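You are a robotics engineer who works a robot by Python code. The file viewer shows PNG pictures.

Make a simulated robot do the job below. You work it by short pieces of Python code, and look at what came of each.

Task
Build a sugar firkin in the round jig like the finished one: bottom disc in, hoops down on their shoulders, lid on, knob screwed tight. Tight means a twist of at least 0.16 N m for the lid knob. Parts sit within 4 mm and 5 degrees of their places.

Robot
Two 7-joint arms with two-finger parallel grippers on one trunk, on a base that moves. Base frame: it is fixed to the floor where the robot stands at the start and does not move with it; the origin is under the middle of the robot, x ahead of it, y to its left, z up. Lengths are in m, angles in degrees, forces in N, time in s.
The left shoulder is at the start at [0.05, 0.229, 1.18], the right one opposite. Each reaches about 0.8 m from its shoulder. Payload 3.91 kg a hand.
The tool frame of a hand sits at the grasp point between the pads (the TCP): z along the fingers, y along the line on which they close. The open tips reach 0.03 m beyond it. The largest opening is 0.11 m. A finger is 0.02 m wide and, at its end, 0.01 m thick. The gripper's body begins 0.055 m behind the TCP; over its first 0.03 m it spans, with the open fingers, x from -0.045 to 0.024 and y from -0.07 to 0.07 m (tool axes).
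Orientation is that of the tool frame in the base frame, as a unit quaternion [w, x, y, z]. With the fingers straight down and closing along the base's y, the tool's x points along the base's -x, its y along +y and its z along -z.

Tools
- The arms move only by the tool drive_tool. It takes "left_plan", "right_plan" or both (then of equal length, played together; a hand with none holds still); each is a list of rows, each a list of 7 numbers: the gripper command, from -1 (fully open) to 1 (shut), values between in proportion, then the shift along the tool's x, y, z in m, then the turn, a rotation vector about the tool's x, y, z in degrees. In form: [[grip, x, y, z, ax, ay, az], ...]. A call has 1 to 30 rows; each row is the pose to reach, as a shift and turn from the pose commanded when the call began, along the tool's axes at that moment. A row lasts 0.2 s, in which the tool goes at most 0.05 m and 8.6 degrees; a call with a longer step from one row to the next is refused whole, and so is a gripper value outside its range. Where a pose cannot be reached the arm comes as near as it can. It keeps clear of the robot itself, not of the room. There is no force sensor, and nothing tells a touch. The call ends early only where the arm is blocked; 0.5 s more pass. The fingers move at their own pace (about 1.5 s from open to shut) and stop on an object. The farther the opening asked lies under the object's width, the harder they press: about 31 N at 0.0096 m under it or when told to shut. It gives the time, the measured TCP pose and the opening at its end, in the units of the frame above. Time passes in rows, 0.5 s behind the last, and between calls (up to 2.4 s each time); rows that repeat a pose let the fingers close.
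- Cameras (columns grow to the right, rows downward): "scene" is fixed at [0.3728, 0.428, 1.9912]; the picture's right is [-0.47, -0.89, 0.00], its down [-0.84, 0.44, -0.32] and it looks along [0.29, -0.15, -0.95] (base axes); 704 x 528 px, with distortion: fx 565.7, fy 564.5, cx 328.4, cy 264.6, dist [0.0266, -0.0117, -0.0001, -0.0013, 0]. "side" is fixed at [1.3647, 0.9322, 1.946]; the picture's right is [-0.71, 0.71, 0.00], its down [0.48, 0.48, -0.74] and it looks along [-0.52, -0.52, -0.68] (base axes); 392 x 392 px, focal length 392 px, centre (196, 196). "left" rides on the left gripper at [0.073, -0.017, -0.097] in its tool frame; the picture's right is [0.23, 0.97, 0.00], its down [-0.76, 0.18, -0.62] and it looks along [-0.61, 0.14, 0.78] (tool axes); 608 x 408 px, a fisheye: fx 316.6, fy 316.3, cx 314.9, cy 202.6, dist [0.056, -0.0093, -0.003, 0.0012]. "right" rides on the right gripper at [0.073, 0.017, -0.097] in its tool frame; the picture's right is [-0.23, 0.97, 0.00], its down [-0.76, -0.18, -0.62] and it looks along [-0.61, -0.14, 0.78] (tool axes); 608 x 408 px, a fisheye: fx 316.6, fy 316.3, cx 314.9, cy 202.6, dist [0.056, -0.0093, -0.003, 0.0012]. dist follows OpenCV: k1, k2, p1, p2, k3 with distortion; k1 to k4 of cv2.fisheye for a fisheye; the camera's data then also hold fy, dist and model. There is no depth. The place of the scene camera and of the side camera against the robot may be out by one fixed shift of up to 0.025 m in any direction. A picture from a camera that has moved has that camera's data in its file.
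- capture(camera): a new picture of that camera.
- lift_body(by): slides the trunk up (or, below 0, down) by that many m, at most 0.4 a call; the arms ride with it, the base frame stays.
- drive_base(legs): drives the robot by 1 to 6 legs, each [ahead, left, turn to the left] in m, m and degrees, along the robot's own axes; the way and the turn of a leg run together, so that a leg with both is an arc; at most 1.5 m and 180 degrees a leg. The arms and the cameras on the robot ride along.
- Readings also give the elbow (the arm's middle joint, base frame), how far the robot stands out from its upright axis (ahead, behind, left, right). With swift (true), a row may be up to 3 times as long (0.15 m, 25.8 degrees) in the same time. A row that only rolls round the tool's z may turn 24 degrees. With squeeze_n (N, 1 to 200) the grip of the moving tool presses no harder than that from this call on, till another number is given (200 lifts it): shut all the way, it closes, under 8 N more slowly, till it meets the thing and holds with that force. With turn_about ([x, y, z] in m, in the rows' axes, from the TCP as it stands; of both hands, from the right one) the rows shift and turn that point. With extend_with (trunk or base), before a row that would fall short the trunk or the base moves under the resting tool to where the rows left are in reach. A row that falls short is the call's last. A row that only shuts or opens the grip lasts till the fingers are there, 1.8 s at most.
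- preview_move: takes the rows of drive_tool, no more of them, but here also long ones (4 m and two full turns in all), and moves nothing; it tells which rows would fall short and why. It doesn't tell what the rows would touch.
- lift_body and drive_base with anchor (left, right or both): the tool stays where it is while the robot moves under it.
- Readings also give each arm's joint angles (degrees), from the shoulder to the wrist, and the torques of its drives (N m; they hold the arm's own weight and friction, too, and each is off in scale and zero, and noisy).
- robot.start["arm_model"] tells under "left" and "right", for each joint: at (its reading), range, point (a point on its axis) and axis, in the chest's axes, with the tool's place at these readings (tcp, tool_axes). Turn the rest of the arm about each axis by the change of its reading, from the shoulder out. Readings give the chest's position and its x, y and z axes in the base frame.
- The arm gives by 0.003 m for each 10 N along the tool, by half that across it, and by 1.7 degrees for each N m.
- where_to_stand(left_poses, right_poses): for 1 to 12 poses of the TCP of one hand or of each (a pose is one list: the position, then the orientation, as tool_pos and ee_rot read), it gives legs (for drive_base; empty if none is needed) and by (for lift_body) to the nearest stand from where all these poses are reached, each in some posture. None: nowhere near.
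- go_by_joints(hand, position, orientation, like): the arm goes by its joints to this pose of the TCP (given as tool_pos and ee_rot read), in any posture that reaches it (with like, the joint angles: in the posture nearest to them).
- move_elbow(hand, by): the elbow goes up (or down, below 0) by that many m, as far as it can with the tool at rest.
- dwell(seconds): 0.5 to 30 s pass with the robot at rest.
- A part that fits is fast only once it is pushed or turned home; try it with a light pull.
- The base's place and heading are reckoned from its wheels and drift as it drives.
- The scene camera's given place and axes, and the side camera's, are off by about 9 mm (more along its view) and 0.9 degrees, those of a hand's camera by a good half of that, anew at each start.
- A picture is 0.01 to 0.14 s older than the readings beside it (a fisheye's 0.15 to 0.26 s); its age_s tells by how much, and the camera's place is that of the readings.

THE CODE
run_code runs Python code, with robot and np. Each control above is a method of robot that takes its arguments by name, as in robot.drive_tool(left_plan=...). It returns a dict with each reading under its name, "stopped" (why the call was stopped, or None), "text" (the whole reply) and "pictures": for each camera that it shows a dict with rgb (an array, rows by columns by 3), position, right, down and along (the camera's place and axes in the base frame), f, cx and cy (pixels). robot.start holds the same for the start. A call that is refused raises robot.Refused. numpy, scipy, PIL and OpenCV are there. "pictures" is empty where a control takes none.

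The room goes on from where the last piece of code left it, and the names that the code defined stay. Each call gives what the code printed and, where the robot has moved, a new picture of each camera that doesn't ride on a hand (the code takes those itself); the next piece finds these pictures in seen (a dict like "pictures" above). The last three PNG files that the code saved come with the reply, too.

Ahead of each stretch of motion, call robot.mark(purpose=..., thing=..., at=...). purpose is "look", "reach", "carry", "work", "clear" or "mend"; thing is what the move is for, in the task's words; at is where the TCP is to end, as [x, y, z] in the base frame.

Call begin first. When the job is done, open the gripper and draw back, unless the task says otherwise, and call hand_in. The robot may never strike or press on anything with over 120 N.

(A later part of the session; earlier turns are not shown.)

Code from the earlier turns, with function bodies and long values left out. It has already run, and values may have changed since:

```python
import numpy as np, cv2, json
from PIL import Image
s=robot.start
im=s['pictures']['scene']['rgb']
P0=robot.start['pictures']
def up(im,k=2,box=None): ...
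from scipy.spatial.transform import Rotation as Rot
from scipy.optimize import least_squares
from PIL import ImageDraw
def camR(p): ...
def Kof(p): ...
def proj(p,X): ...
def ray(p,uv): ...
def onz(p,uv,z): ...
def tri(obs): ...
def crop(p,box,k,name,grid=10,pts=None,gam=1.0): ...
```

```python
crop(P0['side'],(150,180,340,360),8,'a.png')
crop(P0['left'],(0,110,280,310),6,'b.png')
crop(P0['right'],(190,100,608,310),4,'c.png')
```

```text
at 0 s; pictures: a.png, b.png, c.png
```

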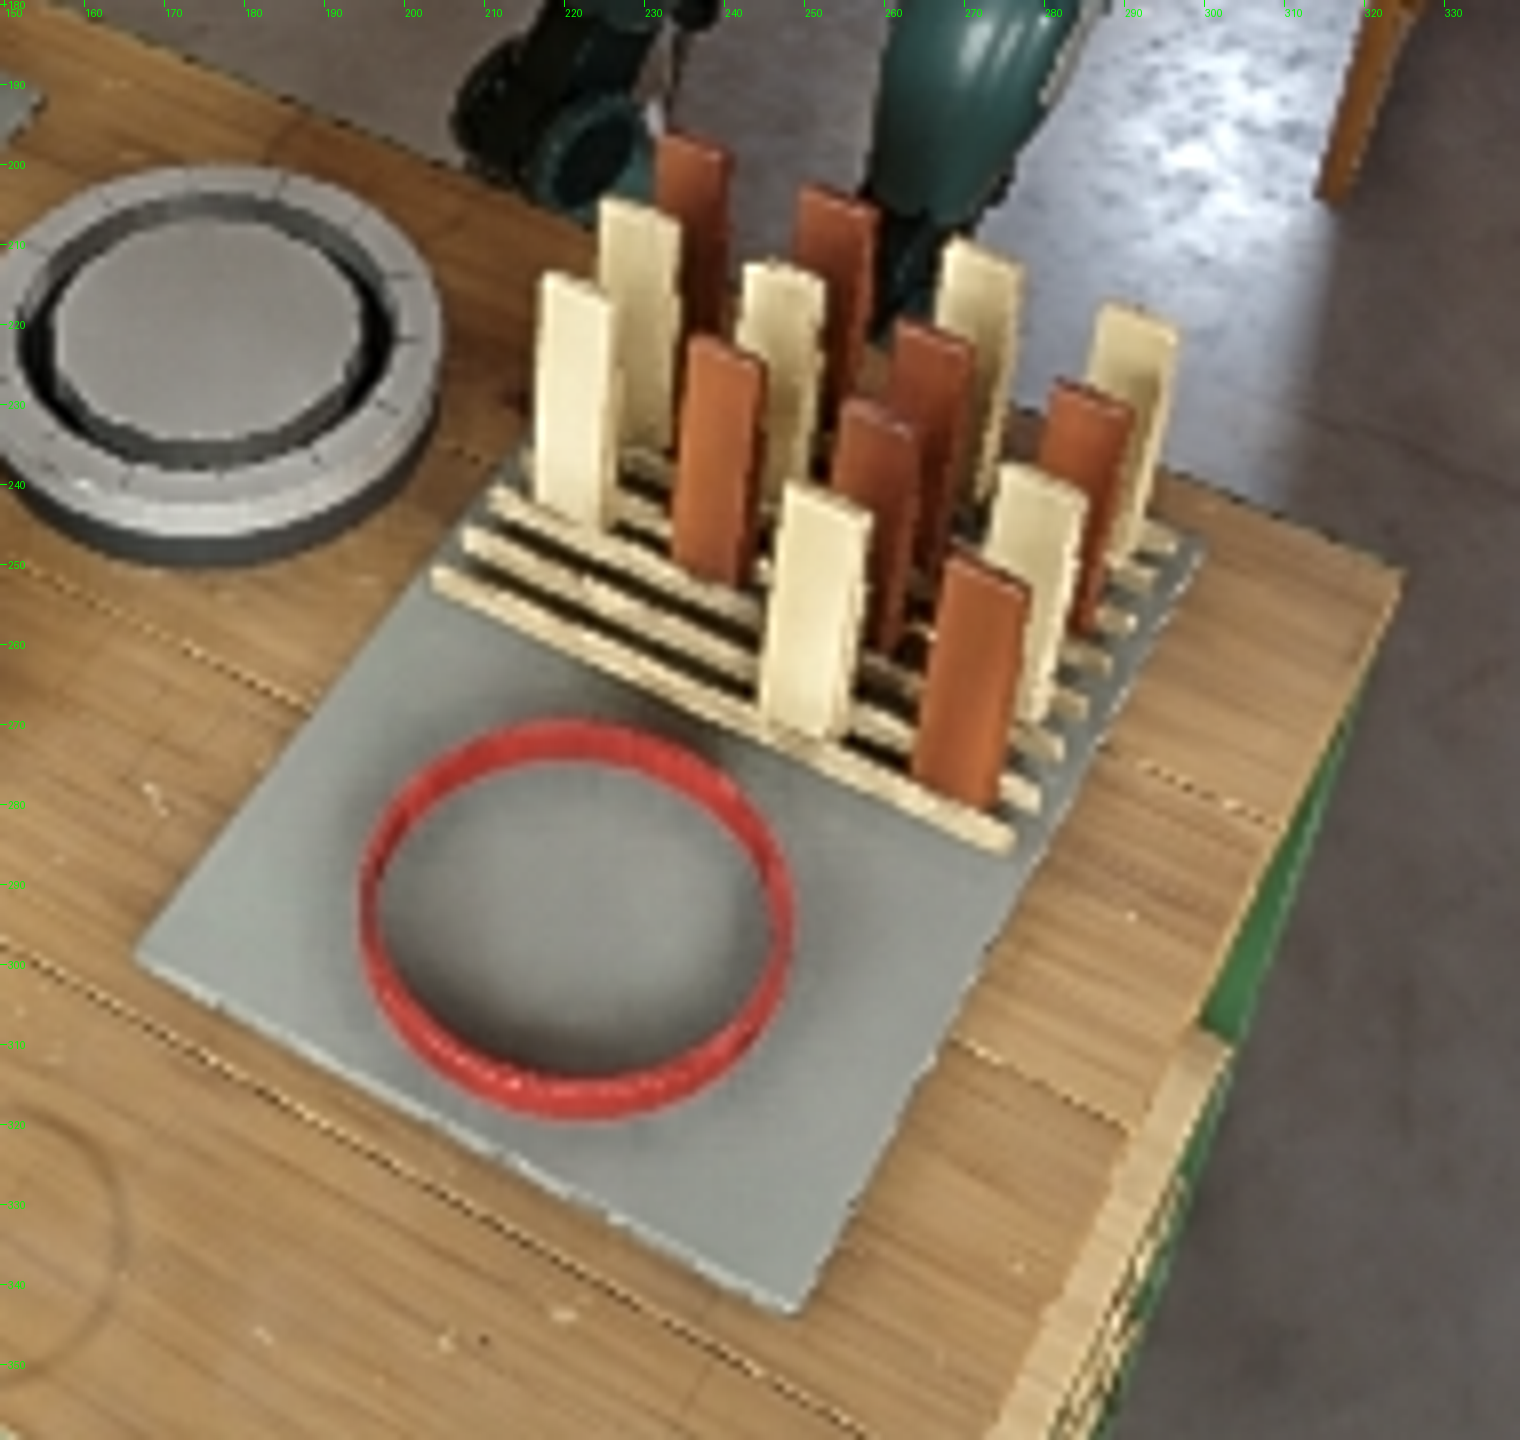

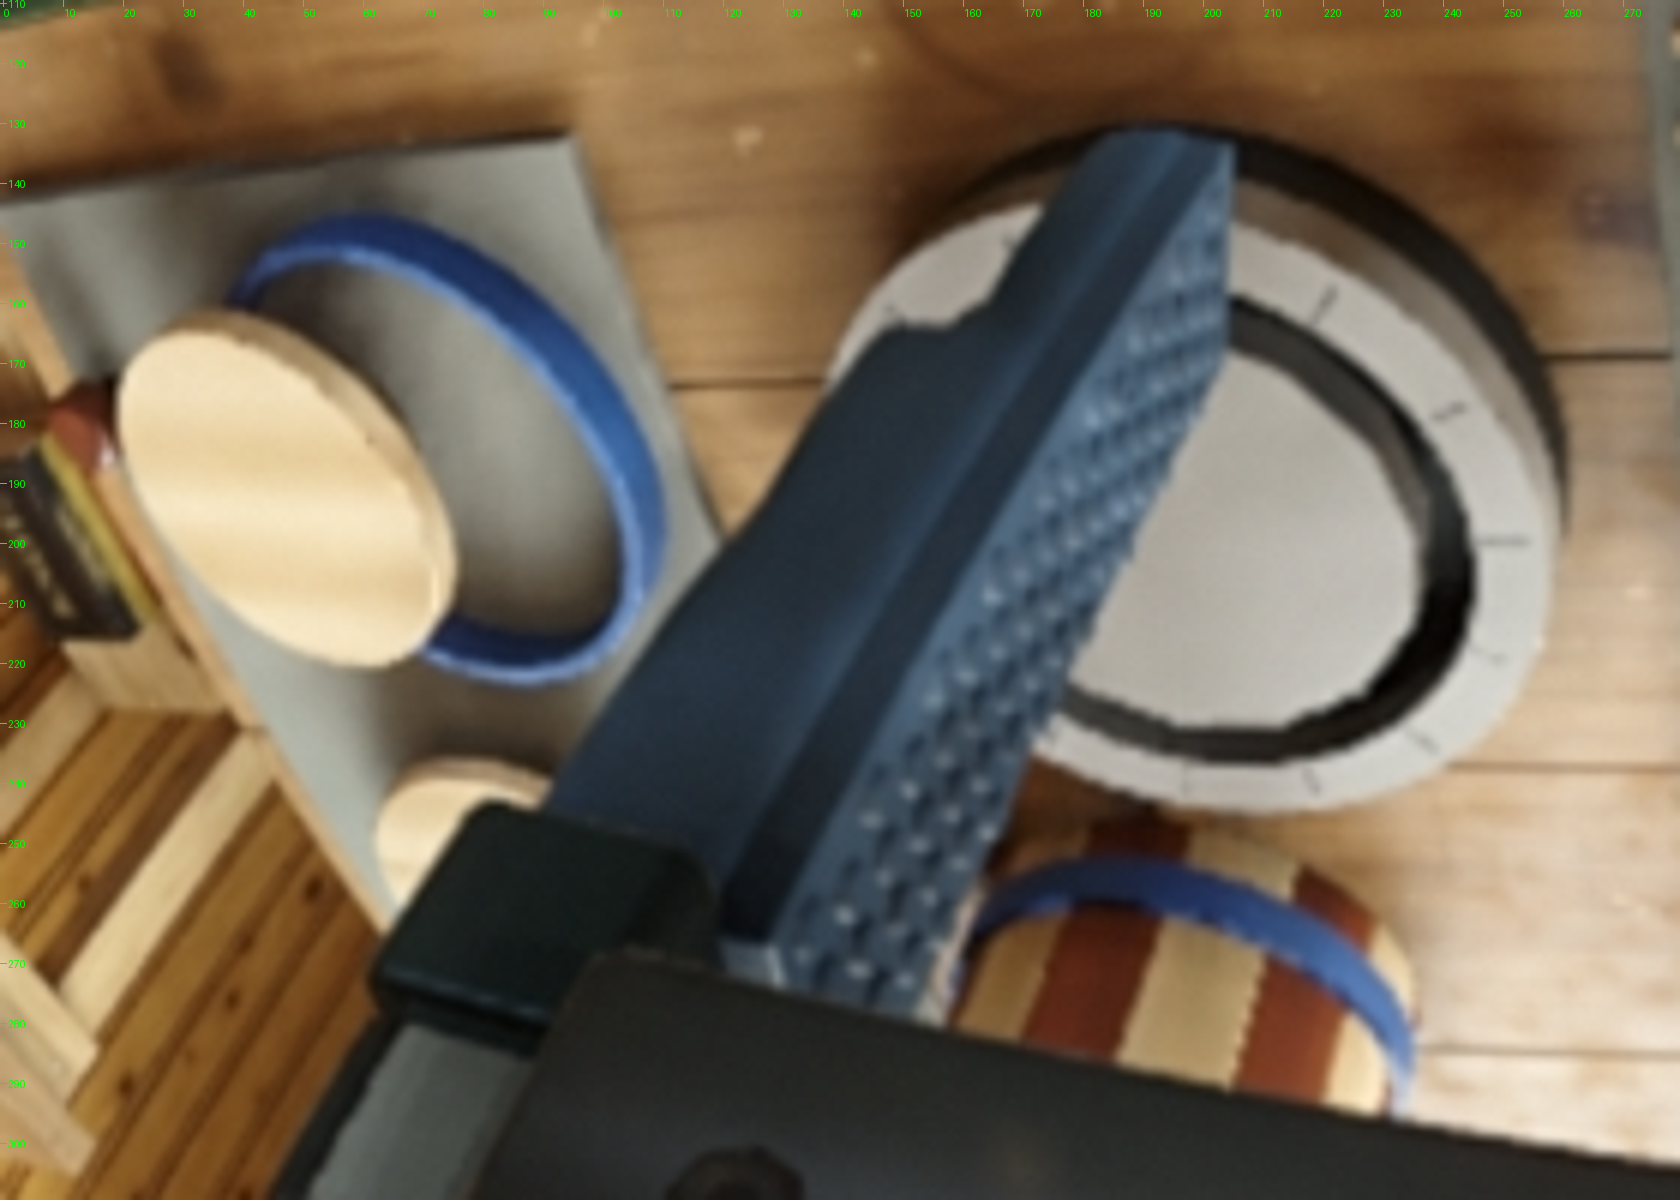

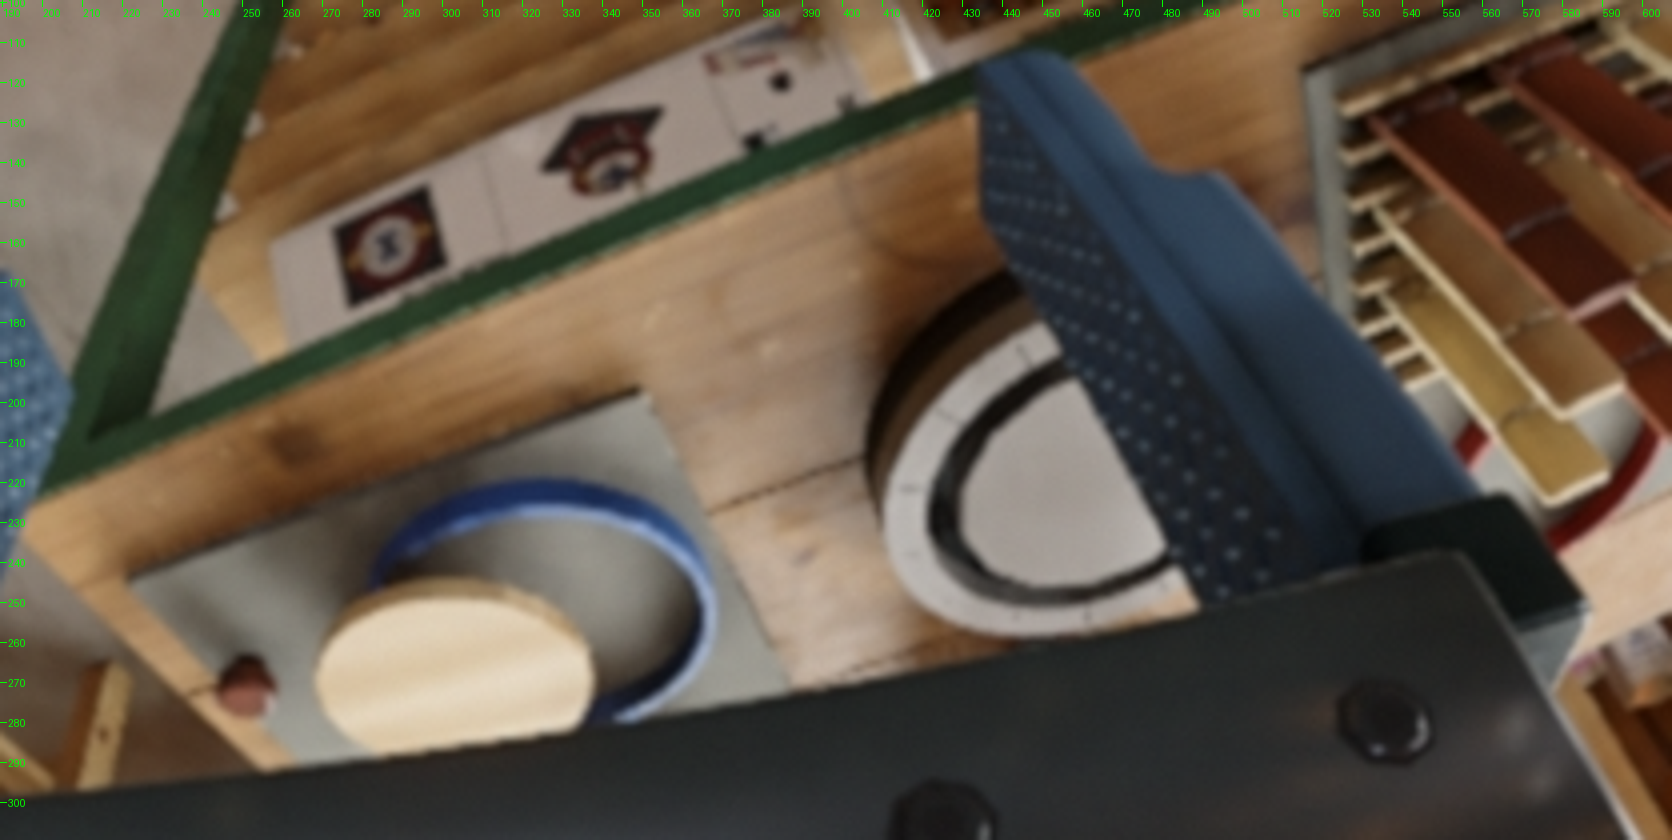

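```python
obs={
'ML1':dict(left=(272.5,103.5),right=(515.25,118.25)),
'ML2':dict(left=(463.7,104.5),scene=(246.2,440.6),side=(300.4,247.4)),
'ML3':dict(left=(417,279.5),scene=(117.5,284.5),side=(248.9,343.6)),
'ML4':dict(left=(292.2,283.3),scene=(226,199),side=(166.4,298.9)),
'MR1':dict(left=(95.2,133.2),right=(350.75,197.75),scene=(460.9,230.5),side=(154.9,192)),
'MR2':dict(right=(222.25,245),scene=(551.9,155.1),side=(103,167.75)),
'MR3':dict(scene=(427,38.5),side=(26.6,226.4)),
'stud':dict(scene=(412,85.3),side=(70.1,217)),
'knob':dict(scene=(521.7,130.3),side=(93.5,175),right=(251.2,272.5)),
'fknob':dict(scene=(306.5,102.5),side=(111,229.3)),
'disc':dict(scene=(481.3,151),side=(111,183.8),left=(45,192),right=(303,270)),
'jig':dict(scene=(360.6,238.2),side=(175.5,220.5)),
's00':dict(scene=(331,324),left=(296,179.5),side=(236,197.3)),
's03':dict(scene=(240.5,404),left=(472.5,178.7),side=(291.5,219)),
's20':dict(scene=(291.6,281.7),left=(301.5,245.8),side=(221.2,214.5)),
's32':dict(scene=(214,310.5),left=(397.5,269),side=(252.6,241.6)),
}
for k,o in obs.items():
    print(k,*tri([(P0[c],uv) for c,uv in o.items()]))
```

```text
ML1 [0.5416 0.2743 0.8478] [0.0048, 0.0048]
ML2 [0.4677 0.5555 0.8679] [0.0035, 0.0063, 0.0033]
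ML3 [0.874  0.6577 0.8707] [0.0038, 0.0034, 0.0011]
ML4 [0.9456 0.3792 0.8717] [0.0015, 0.003, 0.0016]
MR1 [ 0.6423 -0.0394  0.8606] [0.0048, 0.0083, 0.0073, 0.0071]
MR2 [ 0.6999 -0.3212  0.8636] [0.0085, 0.0106, 0.0055]
MR3 [ 1.1069 -0.2246  0.8722] [0.0039, 0.0039]
stud [ 0.9831 -0.1032  0.9195] [0.0026, 0.0026]
knob [ 0.7737 -0.2799  0.8884] [0.0119, 0.0066, 0.0085]
fknob [0.9706 0.1629 1.0489] [0.0027, 0.0027]
disc [ 0.767  -0.1603  0.9081] [0.0089, 0.0069, 0.0032, 0.0091]
jig [0.7172 0.1743 0.9096] [0.0036, 0.0036]
s00 [0.5629 0.3226 1.0194] [0.0038, 0.0019, 0.0032]
s03 [0.5126 0.5212 1.0203] [0.0046, 0.0036, 0.0012]
s20 [0.6637 0.3482 1.023 ] [0.0031, 0.0027, 0.0014]
s32 [0.6808 0.4937 1.0223] [0.0029, 0.0018, 0.0013]
at 0 s; pictures: none, as the robot has not moved
```

```python
crop(P0['side'],(170,40,350,230),7,'a.png',gam=0.7)
crop(P0['scene'],(400,330,704,528),5,'b.png',gam=0.7)
tb={'T_nl':dict(scene=(227.5,486),left=(510.5,86),side=(325,250.5)),
'T_nr':dict(scene=(583.5,166),right=(194,229),side=(106.5,160))}
for k,o in tb.items():
    print(k,*tri([(P0[c],uv) for c,uv in o.items()]), onz(P0['scene'],o['scene'],0.866))
print(onz(P0['scene'],[(39,244.5)],0.866))
import inspect
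print([m for m in dir(robot) if not m.startswith('_')])
```

```text
T_nl [0.4126 0.6223 0.8625] [0.0072, 0.0039, 0.004] [[0.416  0.6154 0.866 ]]
T_nr [ 0.6484 -0.3694  0.8552] [0.0076, 0.0062, 0.0056] [[ 0.6534 -0.3612  0.866 ]]
[[1.0364 0.7688 0.866 ]]
['Refused', 'start']
at 0 s; pictures: a.png, b.png
```

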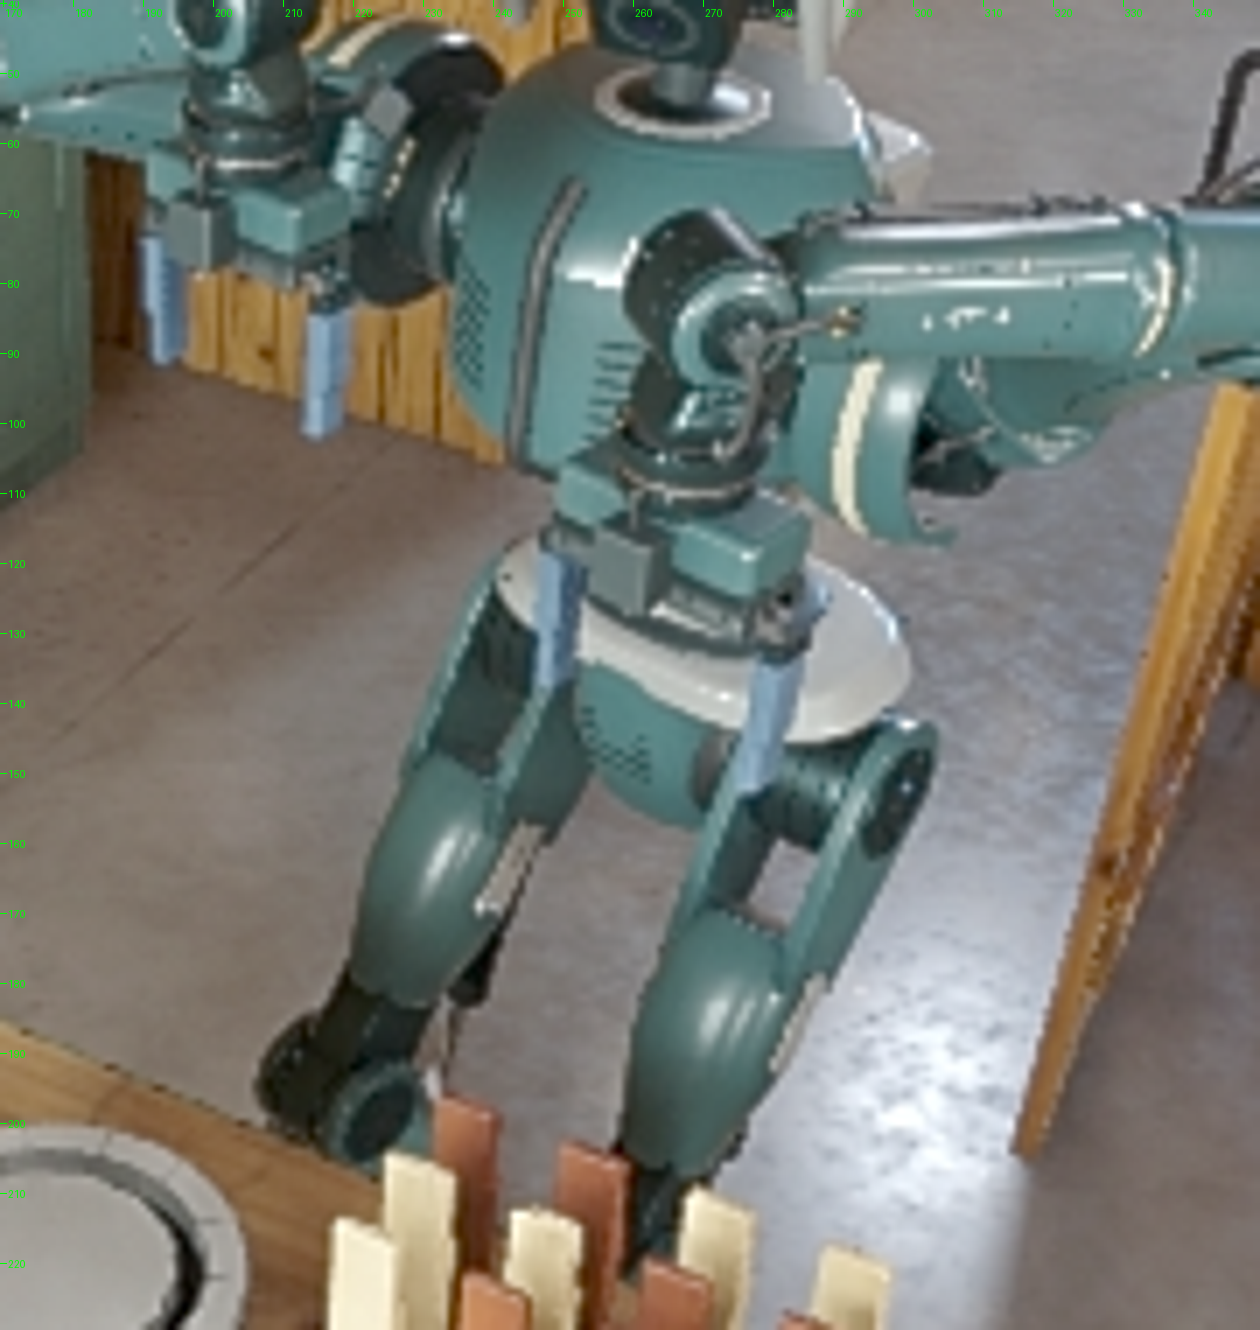

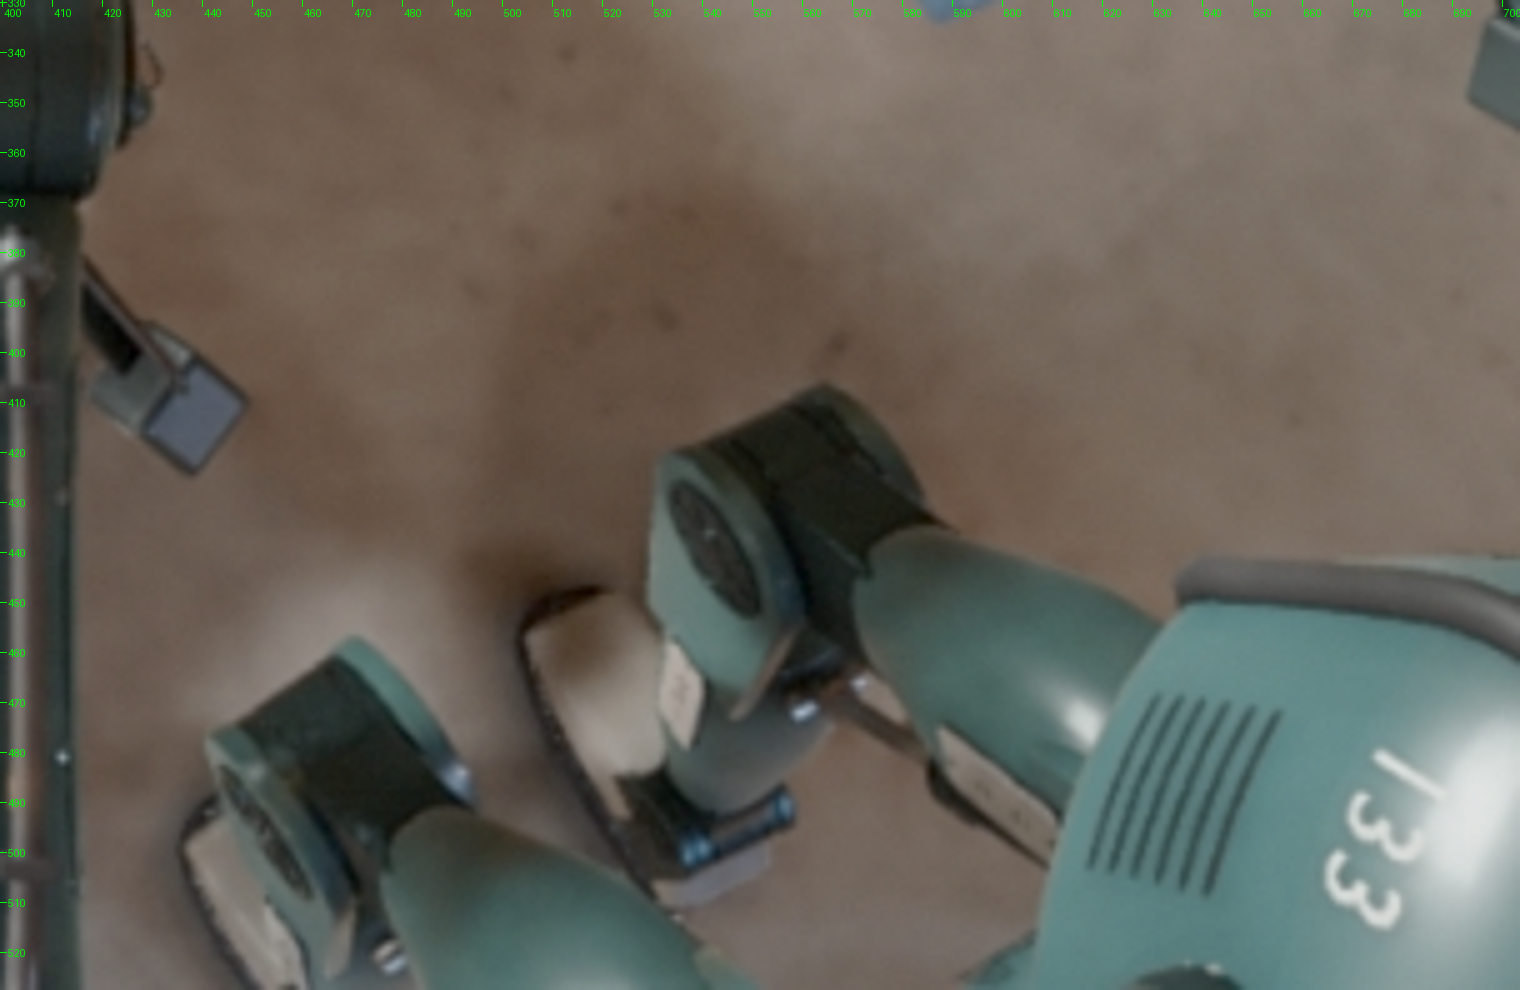

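```python
print('knee',tri([(P0['scene'],(542,439)),(P0['side'],(223.3,200))]))
print('toe',onz(P0['scene'],[(510,448),(504,456),(436,498)],0.02))
print('chestfront',onz(P0['scene'],[(640,445)],1.15))
# table legs feet
print('legs',onz(P0['left'],[(152,35),(388,22)],0.0), onz(P0['right'],[(259,89),(474,2)],0.0))
crop(P0['scene'],(250,60,370,200),10,'a.png')
crop(P0['scene'],(360,45,550,220),8,'b.png')
crop(P0['scene'],(300,180,425,305),11,'c.png',gam=0.6)
```

```text
knee (array([ 0.1577, -0.0702,  0.4778]), [0.0052, 0.0052])
toe [[ 0.1207 -0.1176  0.02  ]
 [ 0.109  -0.0861  0.02  ]
 [ 0.1034  0.1783  0.02  ]]
chestfront [[0.1843 0.0311 1.15  ]]
legs [[ 0.661  -0.3322  0.    ]
 [ 0.4295  0.6083  0.    ]] [[ 0.6365 -0.3565  0.    ]
 [ 0.4334  0.5995  0.    ]]
at 0 s; pictures: a.png, b.png, c.png
```

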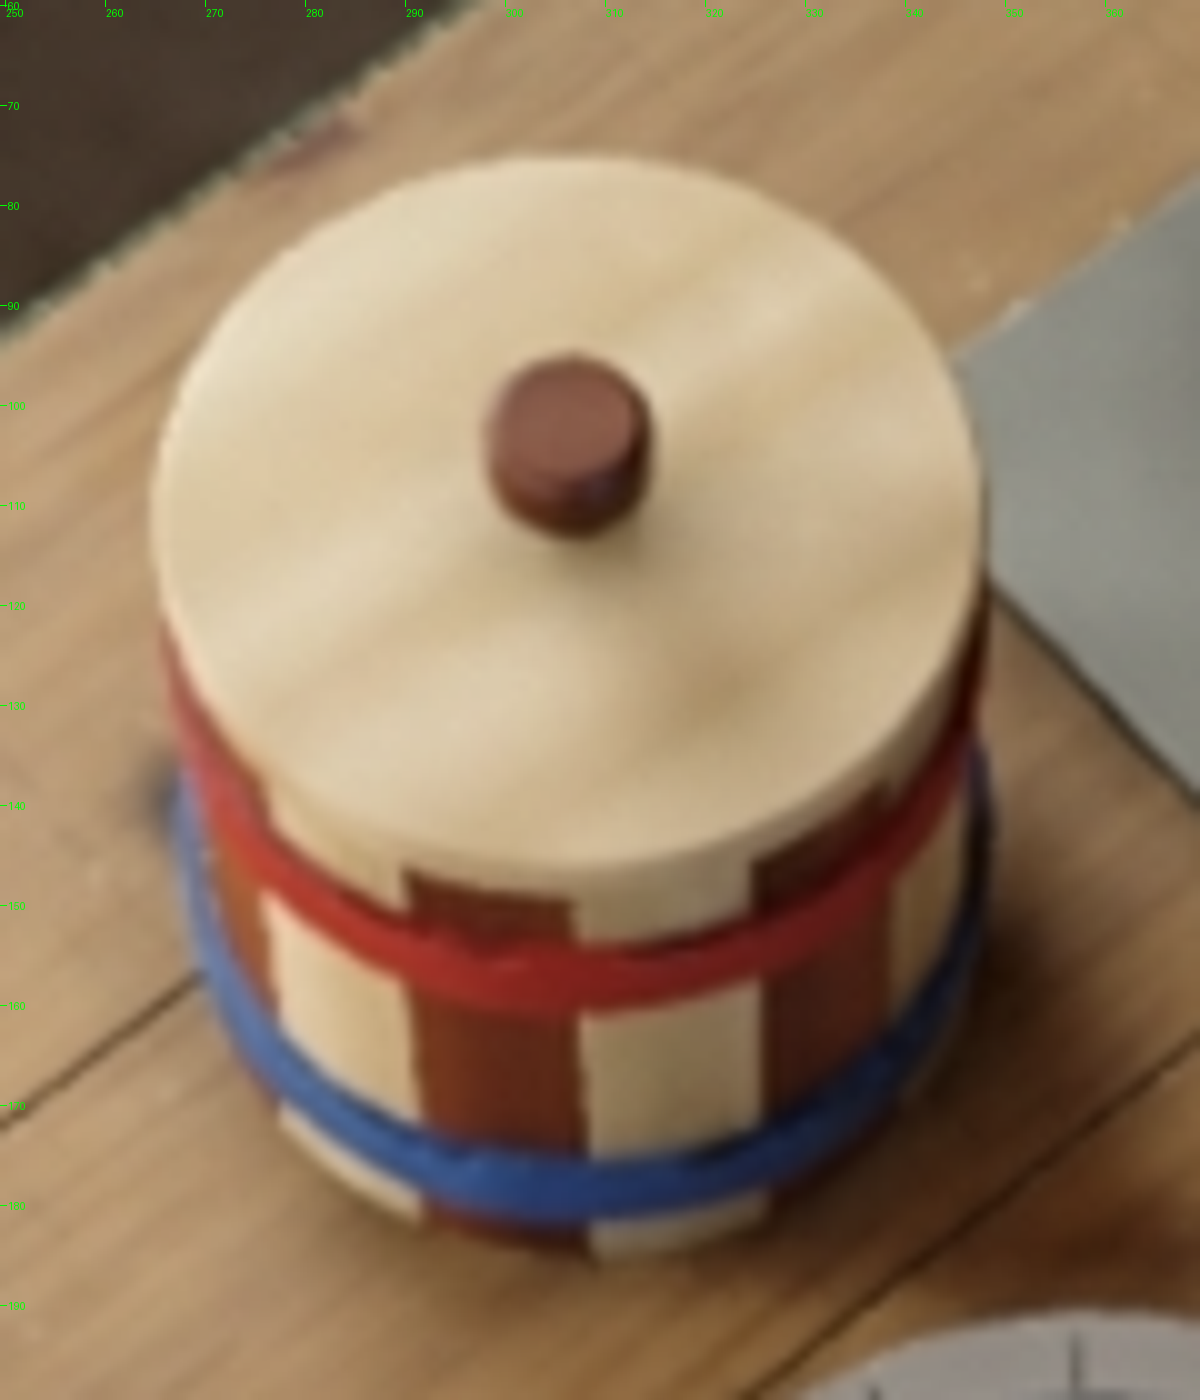

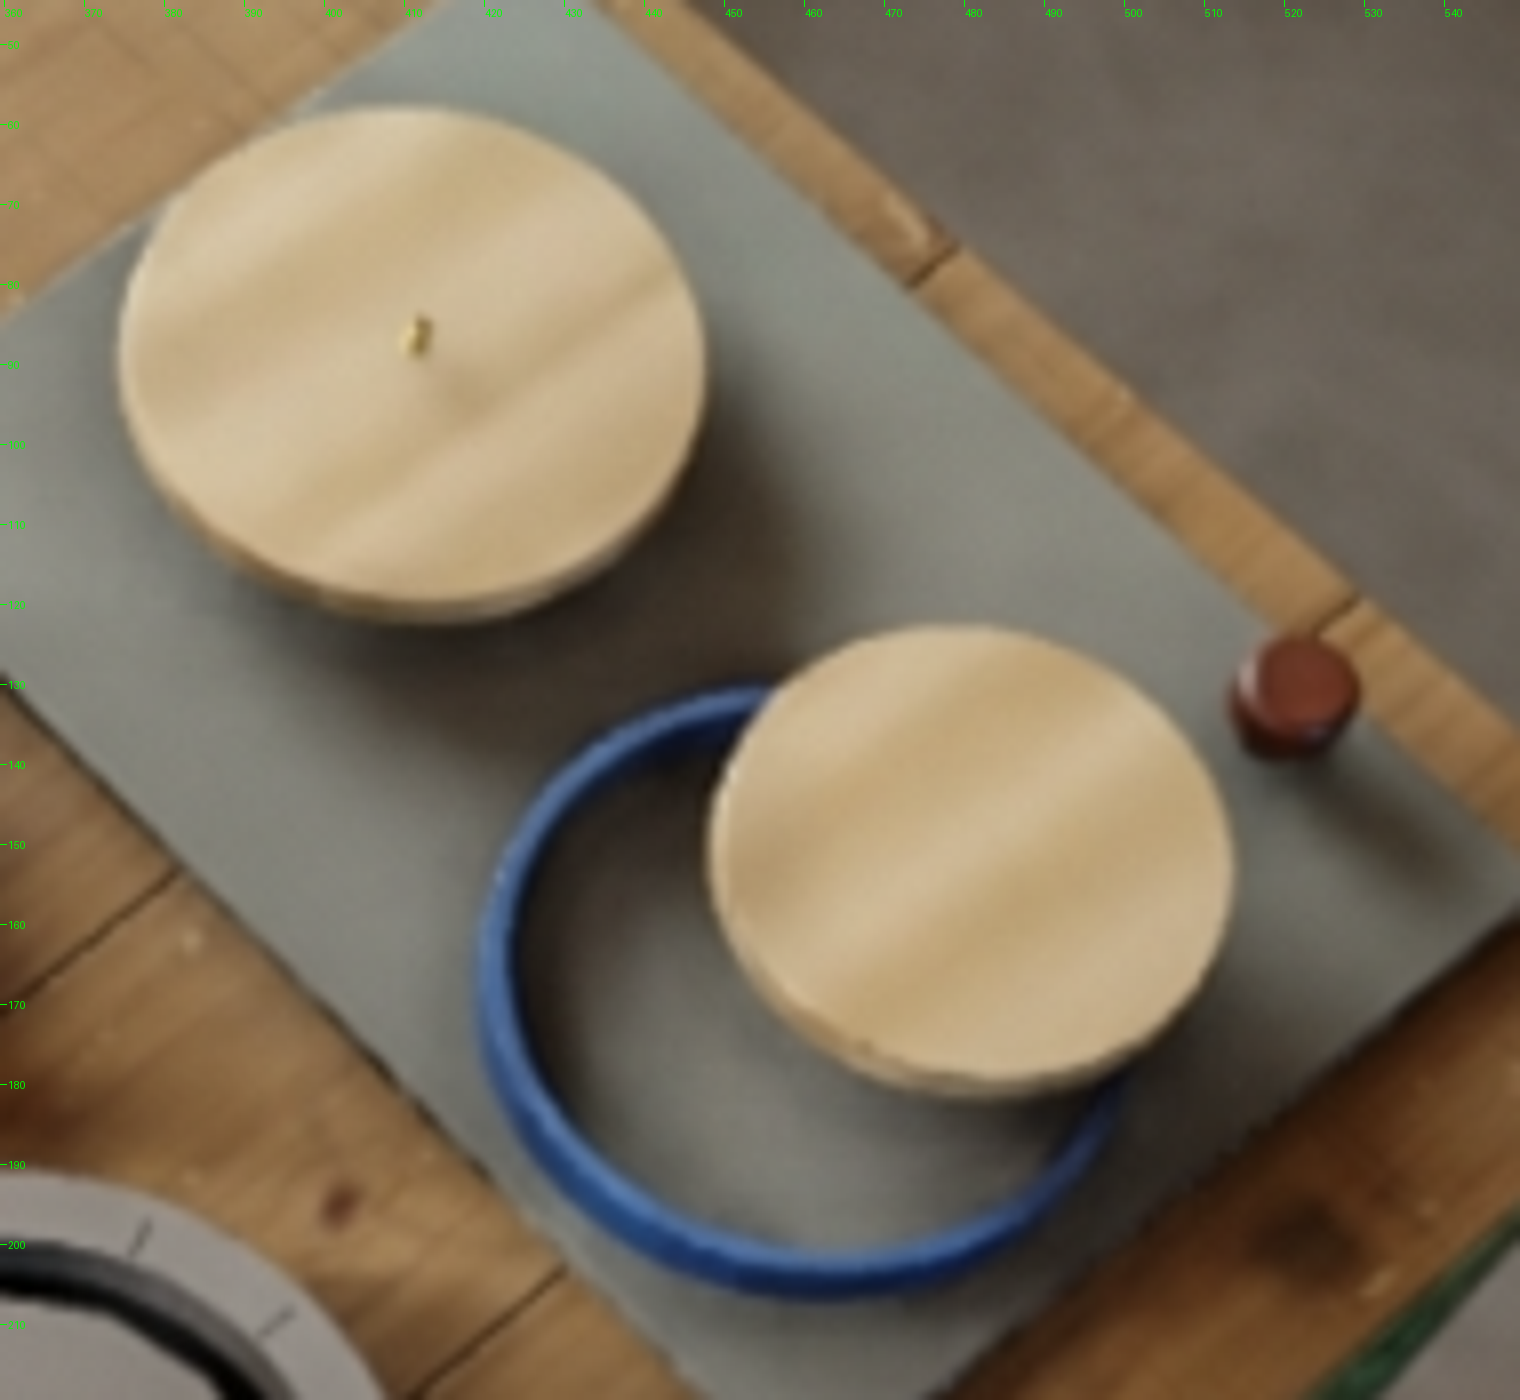

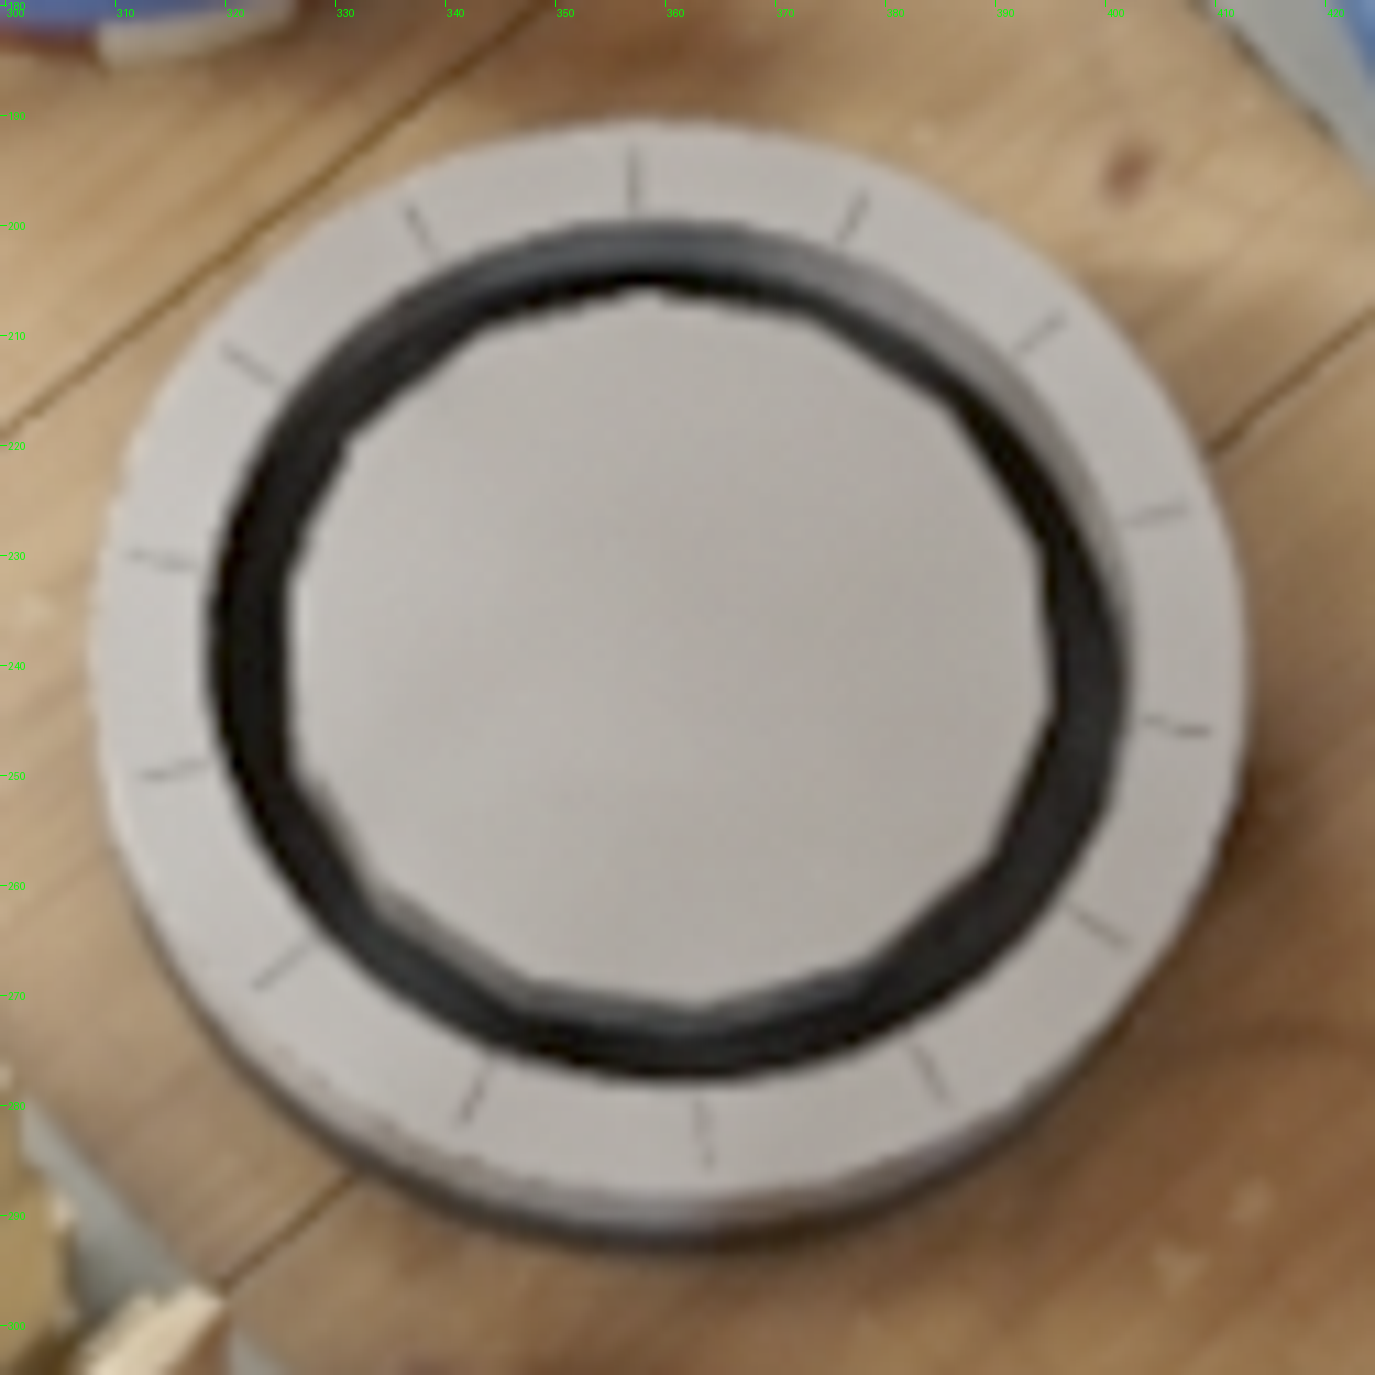

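```python
def corr(p,d):
    # d: 3 shift (camera axes), 3 rot (camera axes, rad)
    R=camR(p); U,_,Vt=np.linalg.svd(R); R=U@Vt
    q=dict(p); q['position']=p['position']+R.T@d[:3]
    R2=Rot.from_rotvec(d[3:]).as_matrix().T@R
    q['right'],q['down'],q['along']=R2; return q
def c2(box,k,x,y): return (box[0]+x/k-.5,box[1]+y/k-.5)
O=dict(obs); 
for k in('disc','jig','knob','stud','fknob'): O.pop(k)
O.update(tb)
O['fknob']=dict(scene=c2((250,60),10,568,417),side=c2((20,160),8,733,552))
# stave top centres
sc={'00':(1200,450),'01':(997,633),'02':(786,820),'03':(567,1010),'10':(1063,305),'11':(856,478),'12':(652,662),'13':(430,850),'20':(926,158),'21':(723,326),'22':(513,505),'23':(297,692),'32':(385,358),'33':(167,536)}
lf={'00':(222,540),'01':(597,535),'02':(950,535),'03':(1278,533),'10':(243,757),'11':(580,755),'12':(907,743),'20':(256,938),'21':(564,932),'22':(867,923),'32':(830,1077)}
sd={'00':(697,143),'01':(840,197),'02':(985,252),'03':(1138,313),'10':(642,208),'11':(785,268),'12':(935,330),'13':(1093,393),'20':(577,281),'21':(728,345),'22':(880,412),'23':(1043,479),'32':(828,497),'33':(990,572)}
for k in list(O):
    if k[0]=='s': O.pop(k)
for k in sc:
    o=dict(scene=c2((160,260),7,*sc[k]),side=c2((150,180),8,*sd[k]))
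    if k in lf: o['left']=c2((260,90),6,*lf[k])
    O['s'+k]=o
O['knot']=dict(scene=c2((360,45),8,338,1205),side=c2((20,160),8,962,462),right=c2((190,100),4,805,555))
O['knot2']=dict(scene=c2((360,45),8,1308,1243),side=c2((20,160),8,890,120),right=c2((190,100),4,292,443),left=c2((0,110),6,185,72))
O['spot']=dict(scene=c2((230,40),5,1037,1035),right=c2((190,100),4,770,347),left=c2((0,110),6,747,138))
cams=['scene','side','left','right']
names=list(O)
X0=np.array([tri([(P0[c],uv) for c,uv in O[k].items()])[0] for k in names])
sig={'scene':[.017]*3+[.012]*3,'side':[.017]*3+[.012]*3,'left':[.003]*3+[.006]*3,'right':[.003]*3+[.006]*3}
def res(x):
    r=[];C={c:corr(P0[c],x[6*i:6*i+6]) for i,c in enumerate(cams)}
    X=x[24:].reshape(-1,3)
    for j,k in enumerate(names):
        for c,uv in O[k].items(): r+=list((proj(C[c],X[j])[0]-uv)/0.5)
    for i,c in enumerate(cams): r+=list(x[6*i:6*i+6]/sig[c])
    zs=np.array([X[j,2] for j,k in enumerate(names) if k[0]=='s' and k!='spot']); r+=list((zs-zs.mean())/.0005)
    zs=np.array([X[j,2] for j,k in enumerate(names) if k[0]=='M']); r+=list((zs-zs.mean())/.0005)
    return np.array(r)
S=least_squares(res,np.r_[np.zeros(24),X0.ravel()],loss='soft_l1')
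print(S.x[:24].reshape(4,6), np.sqrt(np.mean(S.fun**2)))
C0={c:corr(P0[c],S.x[6*i:6*i+6]) for i,c in enumerate(cams)}
XX=dict(zip(names,S.x[24:].reshape(-1,3)))
for k in names: print(k,XX[k],[np.round(proj(C0[c],XX[k])[0]-uv,1).tolist() for c,uv in O[k].items()])
```

```text
[[ 0.0063  0.0044 -0.0132 -0.0016  0.0003  0.0015]
 [ 0.0046 -0.0033 -0.0095 -0.0008 -0.0066 -0.0017]
 [-0.0006 -0.0022 -0.0008  0.0067 -0.0074 -0.    ]
 [ 0.0014  0.0015  0.0011 -0.0056  0.0041  0.0062]] 0.6584308067117377
ML1 [0.5356 0.2691 0.8633] [[0.0, 0.1], [-0.1, -0.1]]
ML2 [0.4618 0.5527 0.8632] [[-0.2, -0.0], [-0.3, 0.2], [-0.2, -0.2]]
ML3 [0.8719 0.6563 0.8632] [[0.0, -0.1], [0.0, -0.4], [0.4, -0.1]]
ML4 [0.9452 0.3742 0.8633] [[0.1, -0.0], [0.2, 0.0], [-0.1, 0.2]]
MR1 [ 0.6398 -0.0424  0.8632] [[-0.6, 0.1], [-0.1, -0.1], [-1.0, 0.2], [0.0, -0.1]]
MR2 [ 0.7005 -0.326   0.8633] [[0.2, -0.3], [0.2, -0.5], [0.2, 0.3]]
MR3 [ 1.1096 -0.2408  0.8632] [[-0.2, -0.0], [-0.0, -0.8]]
T_nl [0.4067 0.6205 0.8592] [[-1.7, -0.0], [-0.2, -0.3], [-0.2, -0.6]]
T_nr [ 0.6482 -0.3723  0.8572] [[-2.0, -0.5], [-0.5, -0.2], [0.6, -0.4]]
fknob [0.9706 0.1548 1.0468] [[-0.1, 0.2], [-0.5, -0.2]]
s00 [0.5571 0.3183 1.018 ] [[0.1, 0.1], [-0.4, -0.5], [0.2, 0.1]]
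s01 [0.5399 0.3854 1.0181] [[-0.2, 0.1], [-0.3, -0.2], [-0.0, -0.0]]
s02 [0.5234 0.4515 1.0181] [[0.0, -0.3], [-0.0, 0.1], [0.1, -0.2]]
s03 [0.5064 0.5183 1.0181] [[0.1, 0.2], [0.2, 0.0], [-0.1, 0.2]]
s10 [0.6075 0.3321 1.0183] [[-0.2, 0.0], [-0.2, 0.3], [-0.1, -0.2]]
s11 [0.5917 0.3985 1.0182] [[0.1, -0.0], [-0.1, 0.3], [0.1, -0.1]]
s12 [0.5736 0.4641 1.0181] [[-0.0, -0.0], [0.0, -0.1], [0.0, -0.0]]
s13 [0.5572 0.5316 1.0181] [[0.1, -0.0], [0.1, 0.1]]
s20 [0.6589 0.345  1.0181] [[0.1, 0.1], [0.6, 0.7], [-0.2, 0.1]]
s21 [0.6423 0.411  1.0181] [[0.3, 0.3], [-0.0, 0.4], [-0.0, 0.3]]
s22 [0.6254 0.4776 1.018 ] [[0.3, 0.1], [0.2, 0.0], [0.0, 0.4]]
s23 [0.608  0.5448 1.0181] [[0.1, -0.1], [0.2, 0.0]]
s32 [0.6761 0.4905 1.0181] [[0.1, -0.2], [-0.1, 0.1], [0.3, -0.2]]
s33 [0.6595 0.5579 1.018 ] [[-0.1, -0.1], [0.2, -0.3]]
knot [0.7741 0.0236 0.8562] [[0.2, 0.3], [-0.1, 0.3], [0.0, 0.3]]
knot2 [ 0.6382 -0.2115  0.8546] [[1.2, -0.0], [-0.3, 0.4], [0.9, 0.5], [0.1, -0.7]]
spot [0.6327 0.0178 0.8568] [[0.4, 0.1], [-0.0, 0.2], [0.3, 0.0]]
at 0 s; pictures: none, as the robot has not moved
```

```python
from scipy.ndimage import map_coordinates, gaussian_filter
def circ(c,r,a,n=None):
    a=np.radians(np.atleast_1d(a)); P=np.c_[np.cos(a),np.sin(a),0*a]*r
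    if n is not None:
        P=P@Rot.from_rotvec([n[0],n[1],0]).as_matrix().T
    return P+np.array(c)
def samp(im,uv):
    return np.stack([map_coordinates(im[...,k].astype(float),[uv[...,1],uv[...,0]],order=3,mode='nearest') for k in range(3)],-1)
def edges(p,X,T,w=2.5,thr=8,pol=0):
    # X 3D pts, T tangent dirs ; returns subpixel edge points
    u=proj(p,X);t=proj(p,X+1e-4*T)-u;t/=np.linalg.norm(t,axis=1,keepdims=True);n=np.c_[t[:,1],-t[:,0]]
    s=np.arange(-w-.5,w+.51,.25)
    v=sum(samp(p['rgb'],u[:,None]+n[:,None]*s[None,:,None]+t[:,None]*o) for o in(-.7,0,.7))/3
    d=v[:,4:]-v[:,:-4]; g=np.linalg.norm(d,axis=2)
    if pol: g=g*(np.sign(d.sum(2))==pol)
    ss=s[2:-2]; i=g.argmax(1); ok=(i>0)&(i<len(ss)-1)&(g.max(1)>thr)
    i=np.clip(i,1,len(ss)-2);k=np.arange(len(u));a,b,c=g[k,i-1],g[k,i],g[k,i+1]
    off=ss[i]+.25*.5*(a-c)/np.minimum(a-2*b+c,-1e-9)
    return u+n*off[:,None],n,ok
def fitcirc(views,c,r,tilt=False,fixz=None,fixr=None,ws=(3,2,1.5),n0=(0,0),quiet=False):
    # views: list of (p, angles)
    x=np.r_[c,r,n0].astype(float)
    for w in ws:
        E=[]
        for p,a in views:
            a=np.array(a,float);X=circ(x[:3],x[3],a,x[4:]);T=circ(x[:3],x[3],a+.1,x[4:])-X;T/=np.linalg.norm(T,axis=1,keepdims=True)
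            e,n,ok=edges(p,X,T,w);E.append((p,a[ok],e[ok],n[ok]))
        def f(x):
            r=[((proj(p,circ(x[:3],x[3],a,x[4:]))-e)*n).sum(1) for p,a,e,n in E]
            ex=[] if tilt else list((x[4:]-n0)*1e5)
            if fixz is not None: ex.append((x[2]-fixz)*1e5)
            if fixr is not None: ex.append((x[3]-fixr)*1e5)
            return np.r_[np.concatenate(r),ex]
        S=least_squares(f,x,loss='cauchy',f_scale=.4,x_scale=1e-3);x=S.x
    if not quiet: print(x[:4],np.degrees(x[4:]),'n',len(S.fun),'med',np.median(abs(S.fun)).round(2))
    return x
A=np.arange(0,360,4.)
def arc(a,b): return np.arange(a,b,4.)
sc_,sd_,lf_,rt_=[C0[c] for c in cams]
F={}
for nm,c,r,v,t in[
 ('jig_in',(0.713,0.170,0.903),0.083,[(sc_,A),(sd_,A),(lf_,arc(20,170)),(rt_,arc(-150,0))],False),
 ('jig_out',(0.713,0.170,0.903),0.105,[(sc_,arc(-90,90)),(sd_,arc(140,320)),(lf_,arc(0,170)),(rt_,arc(-150,0))],False),
 ('disc',(0.763,-0.165,0.903),0.069,[(sc_,A),(sd_,arc(130,320)),(lf_,A),(rt_,arc(90,270))],True),
 ('lid',(0.982,-0.11,0.905),0.08,[(sc_,A),(sd_,arc(130,320))],True),
 ('flid',(0.970,0.155,1.022),0.08,[(sc_,A),(sd_,arc(130,320))],False),
 ('red_out',(0.79,0.533,0.878),0.087,[(sc_,arc(-90,90)),(sd_,arc(140,320)),(lf_,arc(-80,80))],False),
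 ('red_in',(0.79,0.533,0.878),0.081,[(sc_,A),(sd_,arc(-40,140)),(lf_,A)],False),
 ('blue_out',(0.75,-0.115,0.878),0.09,[(sc_,arc(0,90)),(sd_,arc(140,220)),(lf_,arc(-20,180))],False),
 ]:
    print(nm,end=' ');F[nm]=fitcirc(v,c,r,t,ws=(4,3,2,1.5))
pts=lambda p:[proj(p,circ(x[:3],x[3],A,x[4:])) for x in F.values()]
crop(sc_,(150,40,560,330),4,'a.png',pts=pts(sc_));crop(sd_,(30,160,270,330),6,'b.png',pts=pts(sd_));crop(lf_,(0,110,440,310),4,'c.png',pts=pts(lf_))
```

```text
jig_in [0.7134 0.1659 0.9029 0.0881] [-0.  0.] n 256 med 0.14
jig_out [0.7139 0.166  0.9024 0.109 ] [0. 0.] n 170 med 0.16
disc [ 0.7661 -0.1629  0.9082  0.0703] [-4.1502 -2.0164] n 253 med 0.23
lid [ 0.9842 -0.1165  0.8986  0.084 ] [0.5053 0.4922] n 138 med 0.07
flid [0.9711 0.1559 1.0184 0.0836] [0. 0.] n 134 med 0.1
red_out [0.7842 0.5342 0.8643 0.1069] [0. 0.] n 40 med 0.43
red_in [0.7945 0.5262 0.8763 0.0746] [-0.  0.] n 62 med 0.43
blue_out [ 0.7616 -0.1248  0.8822  0.0909] [ 0. -0.] n 72 med 0.26
at 0 s; pictures: a.png, b.png, c.png
```

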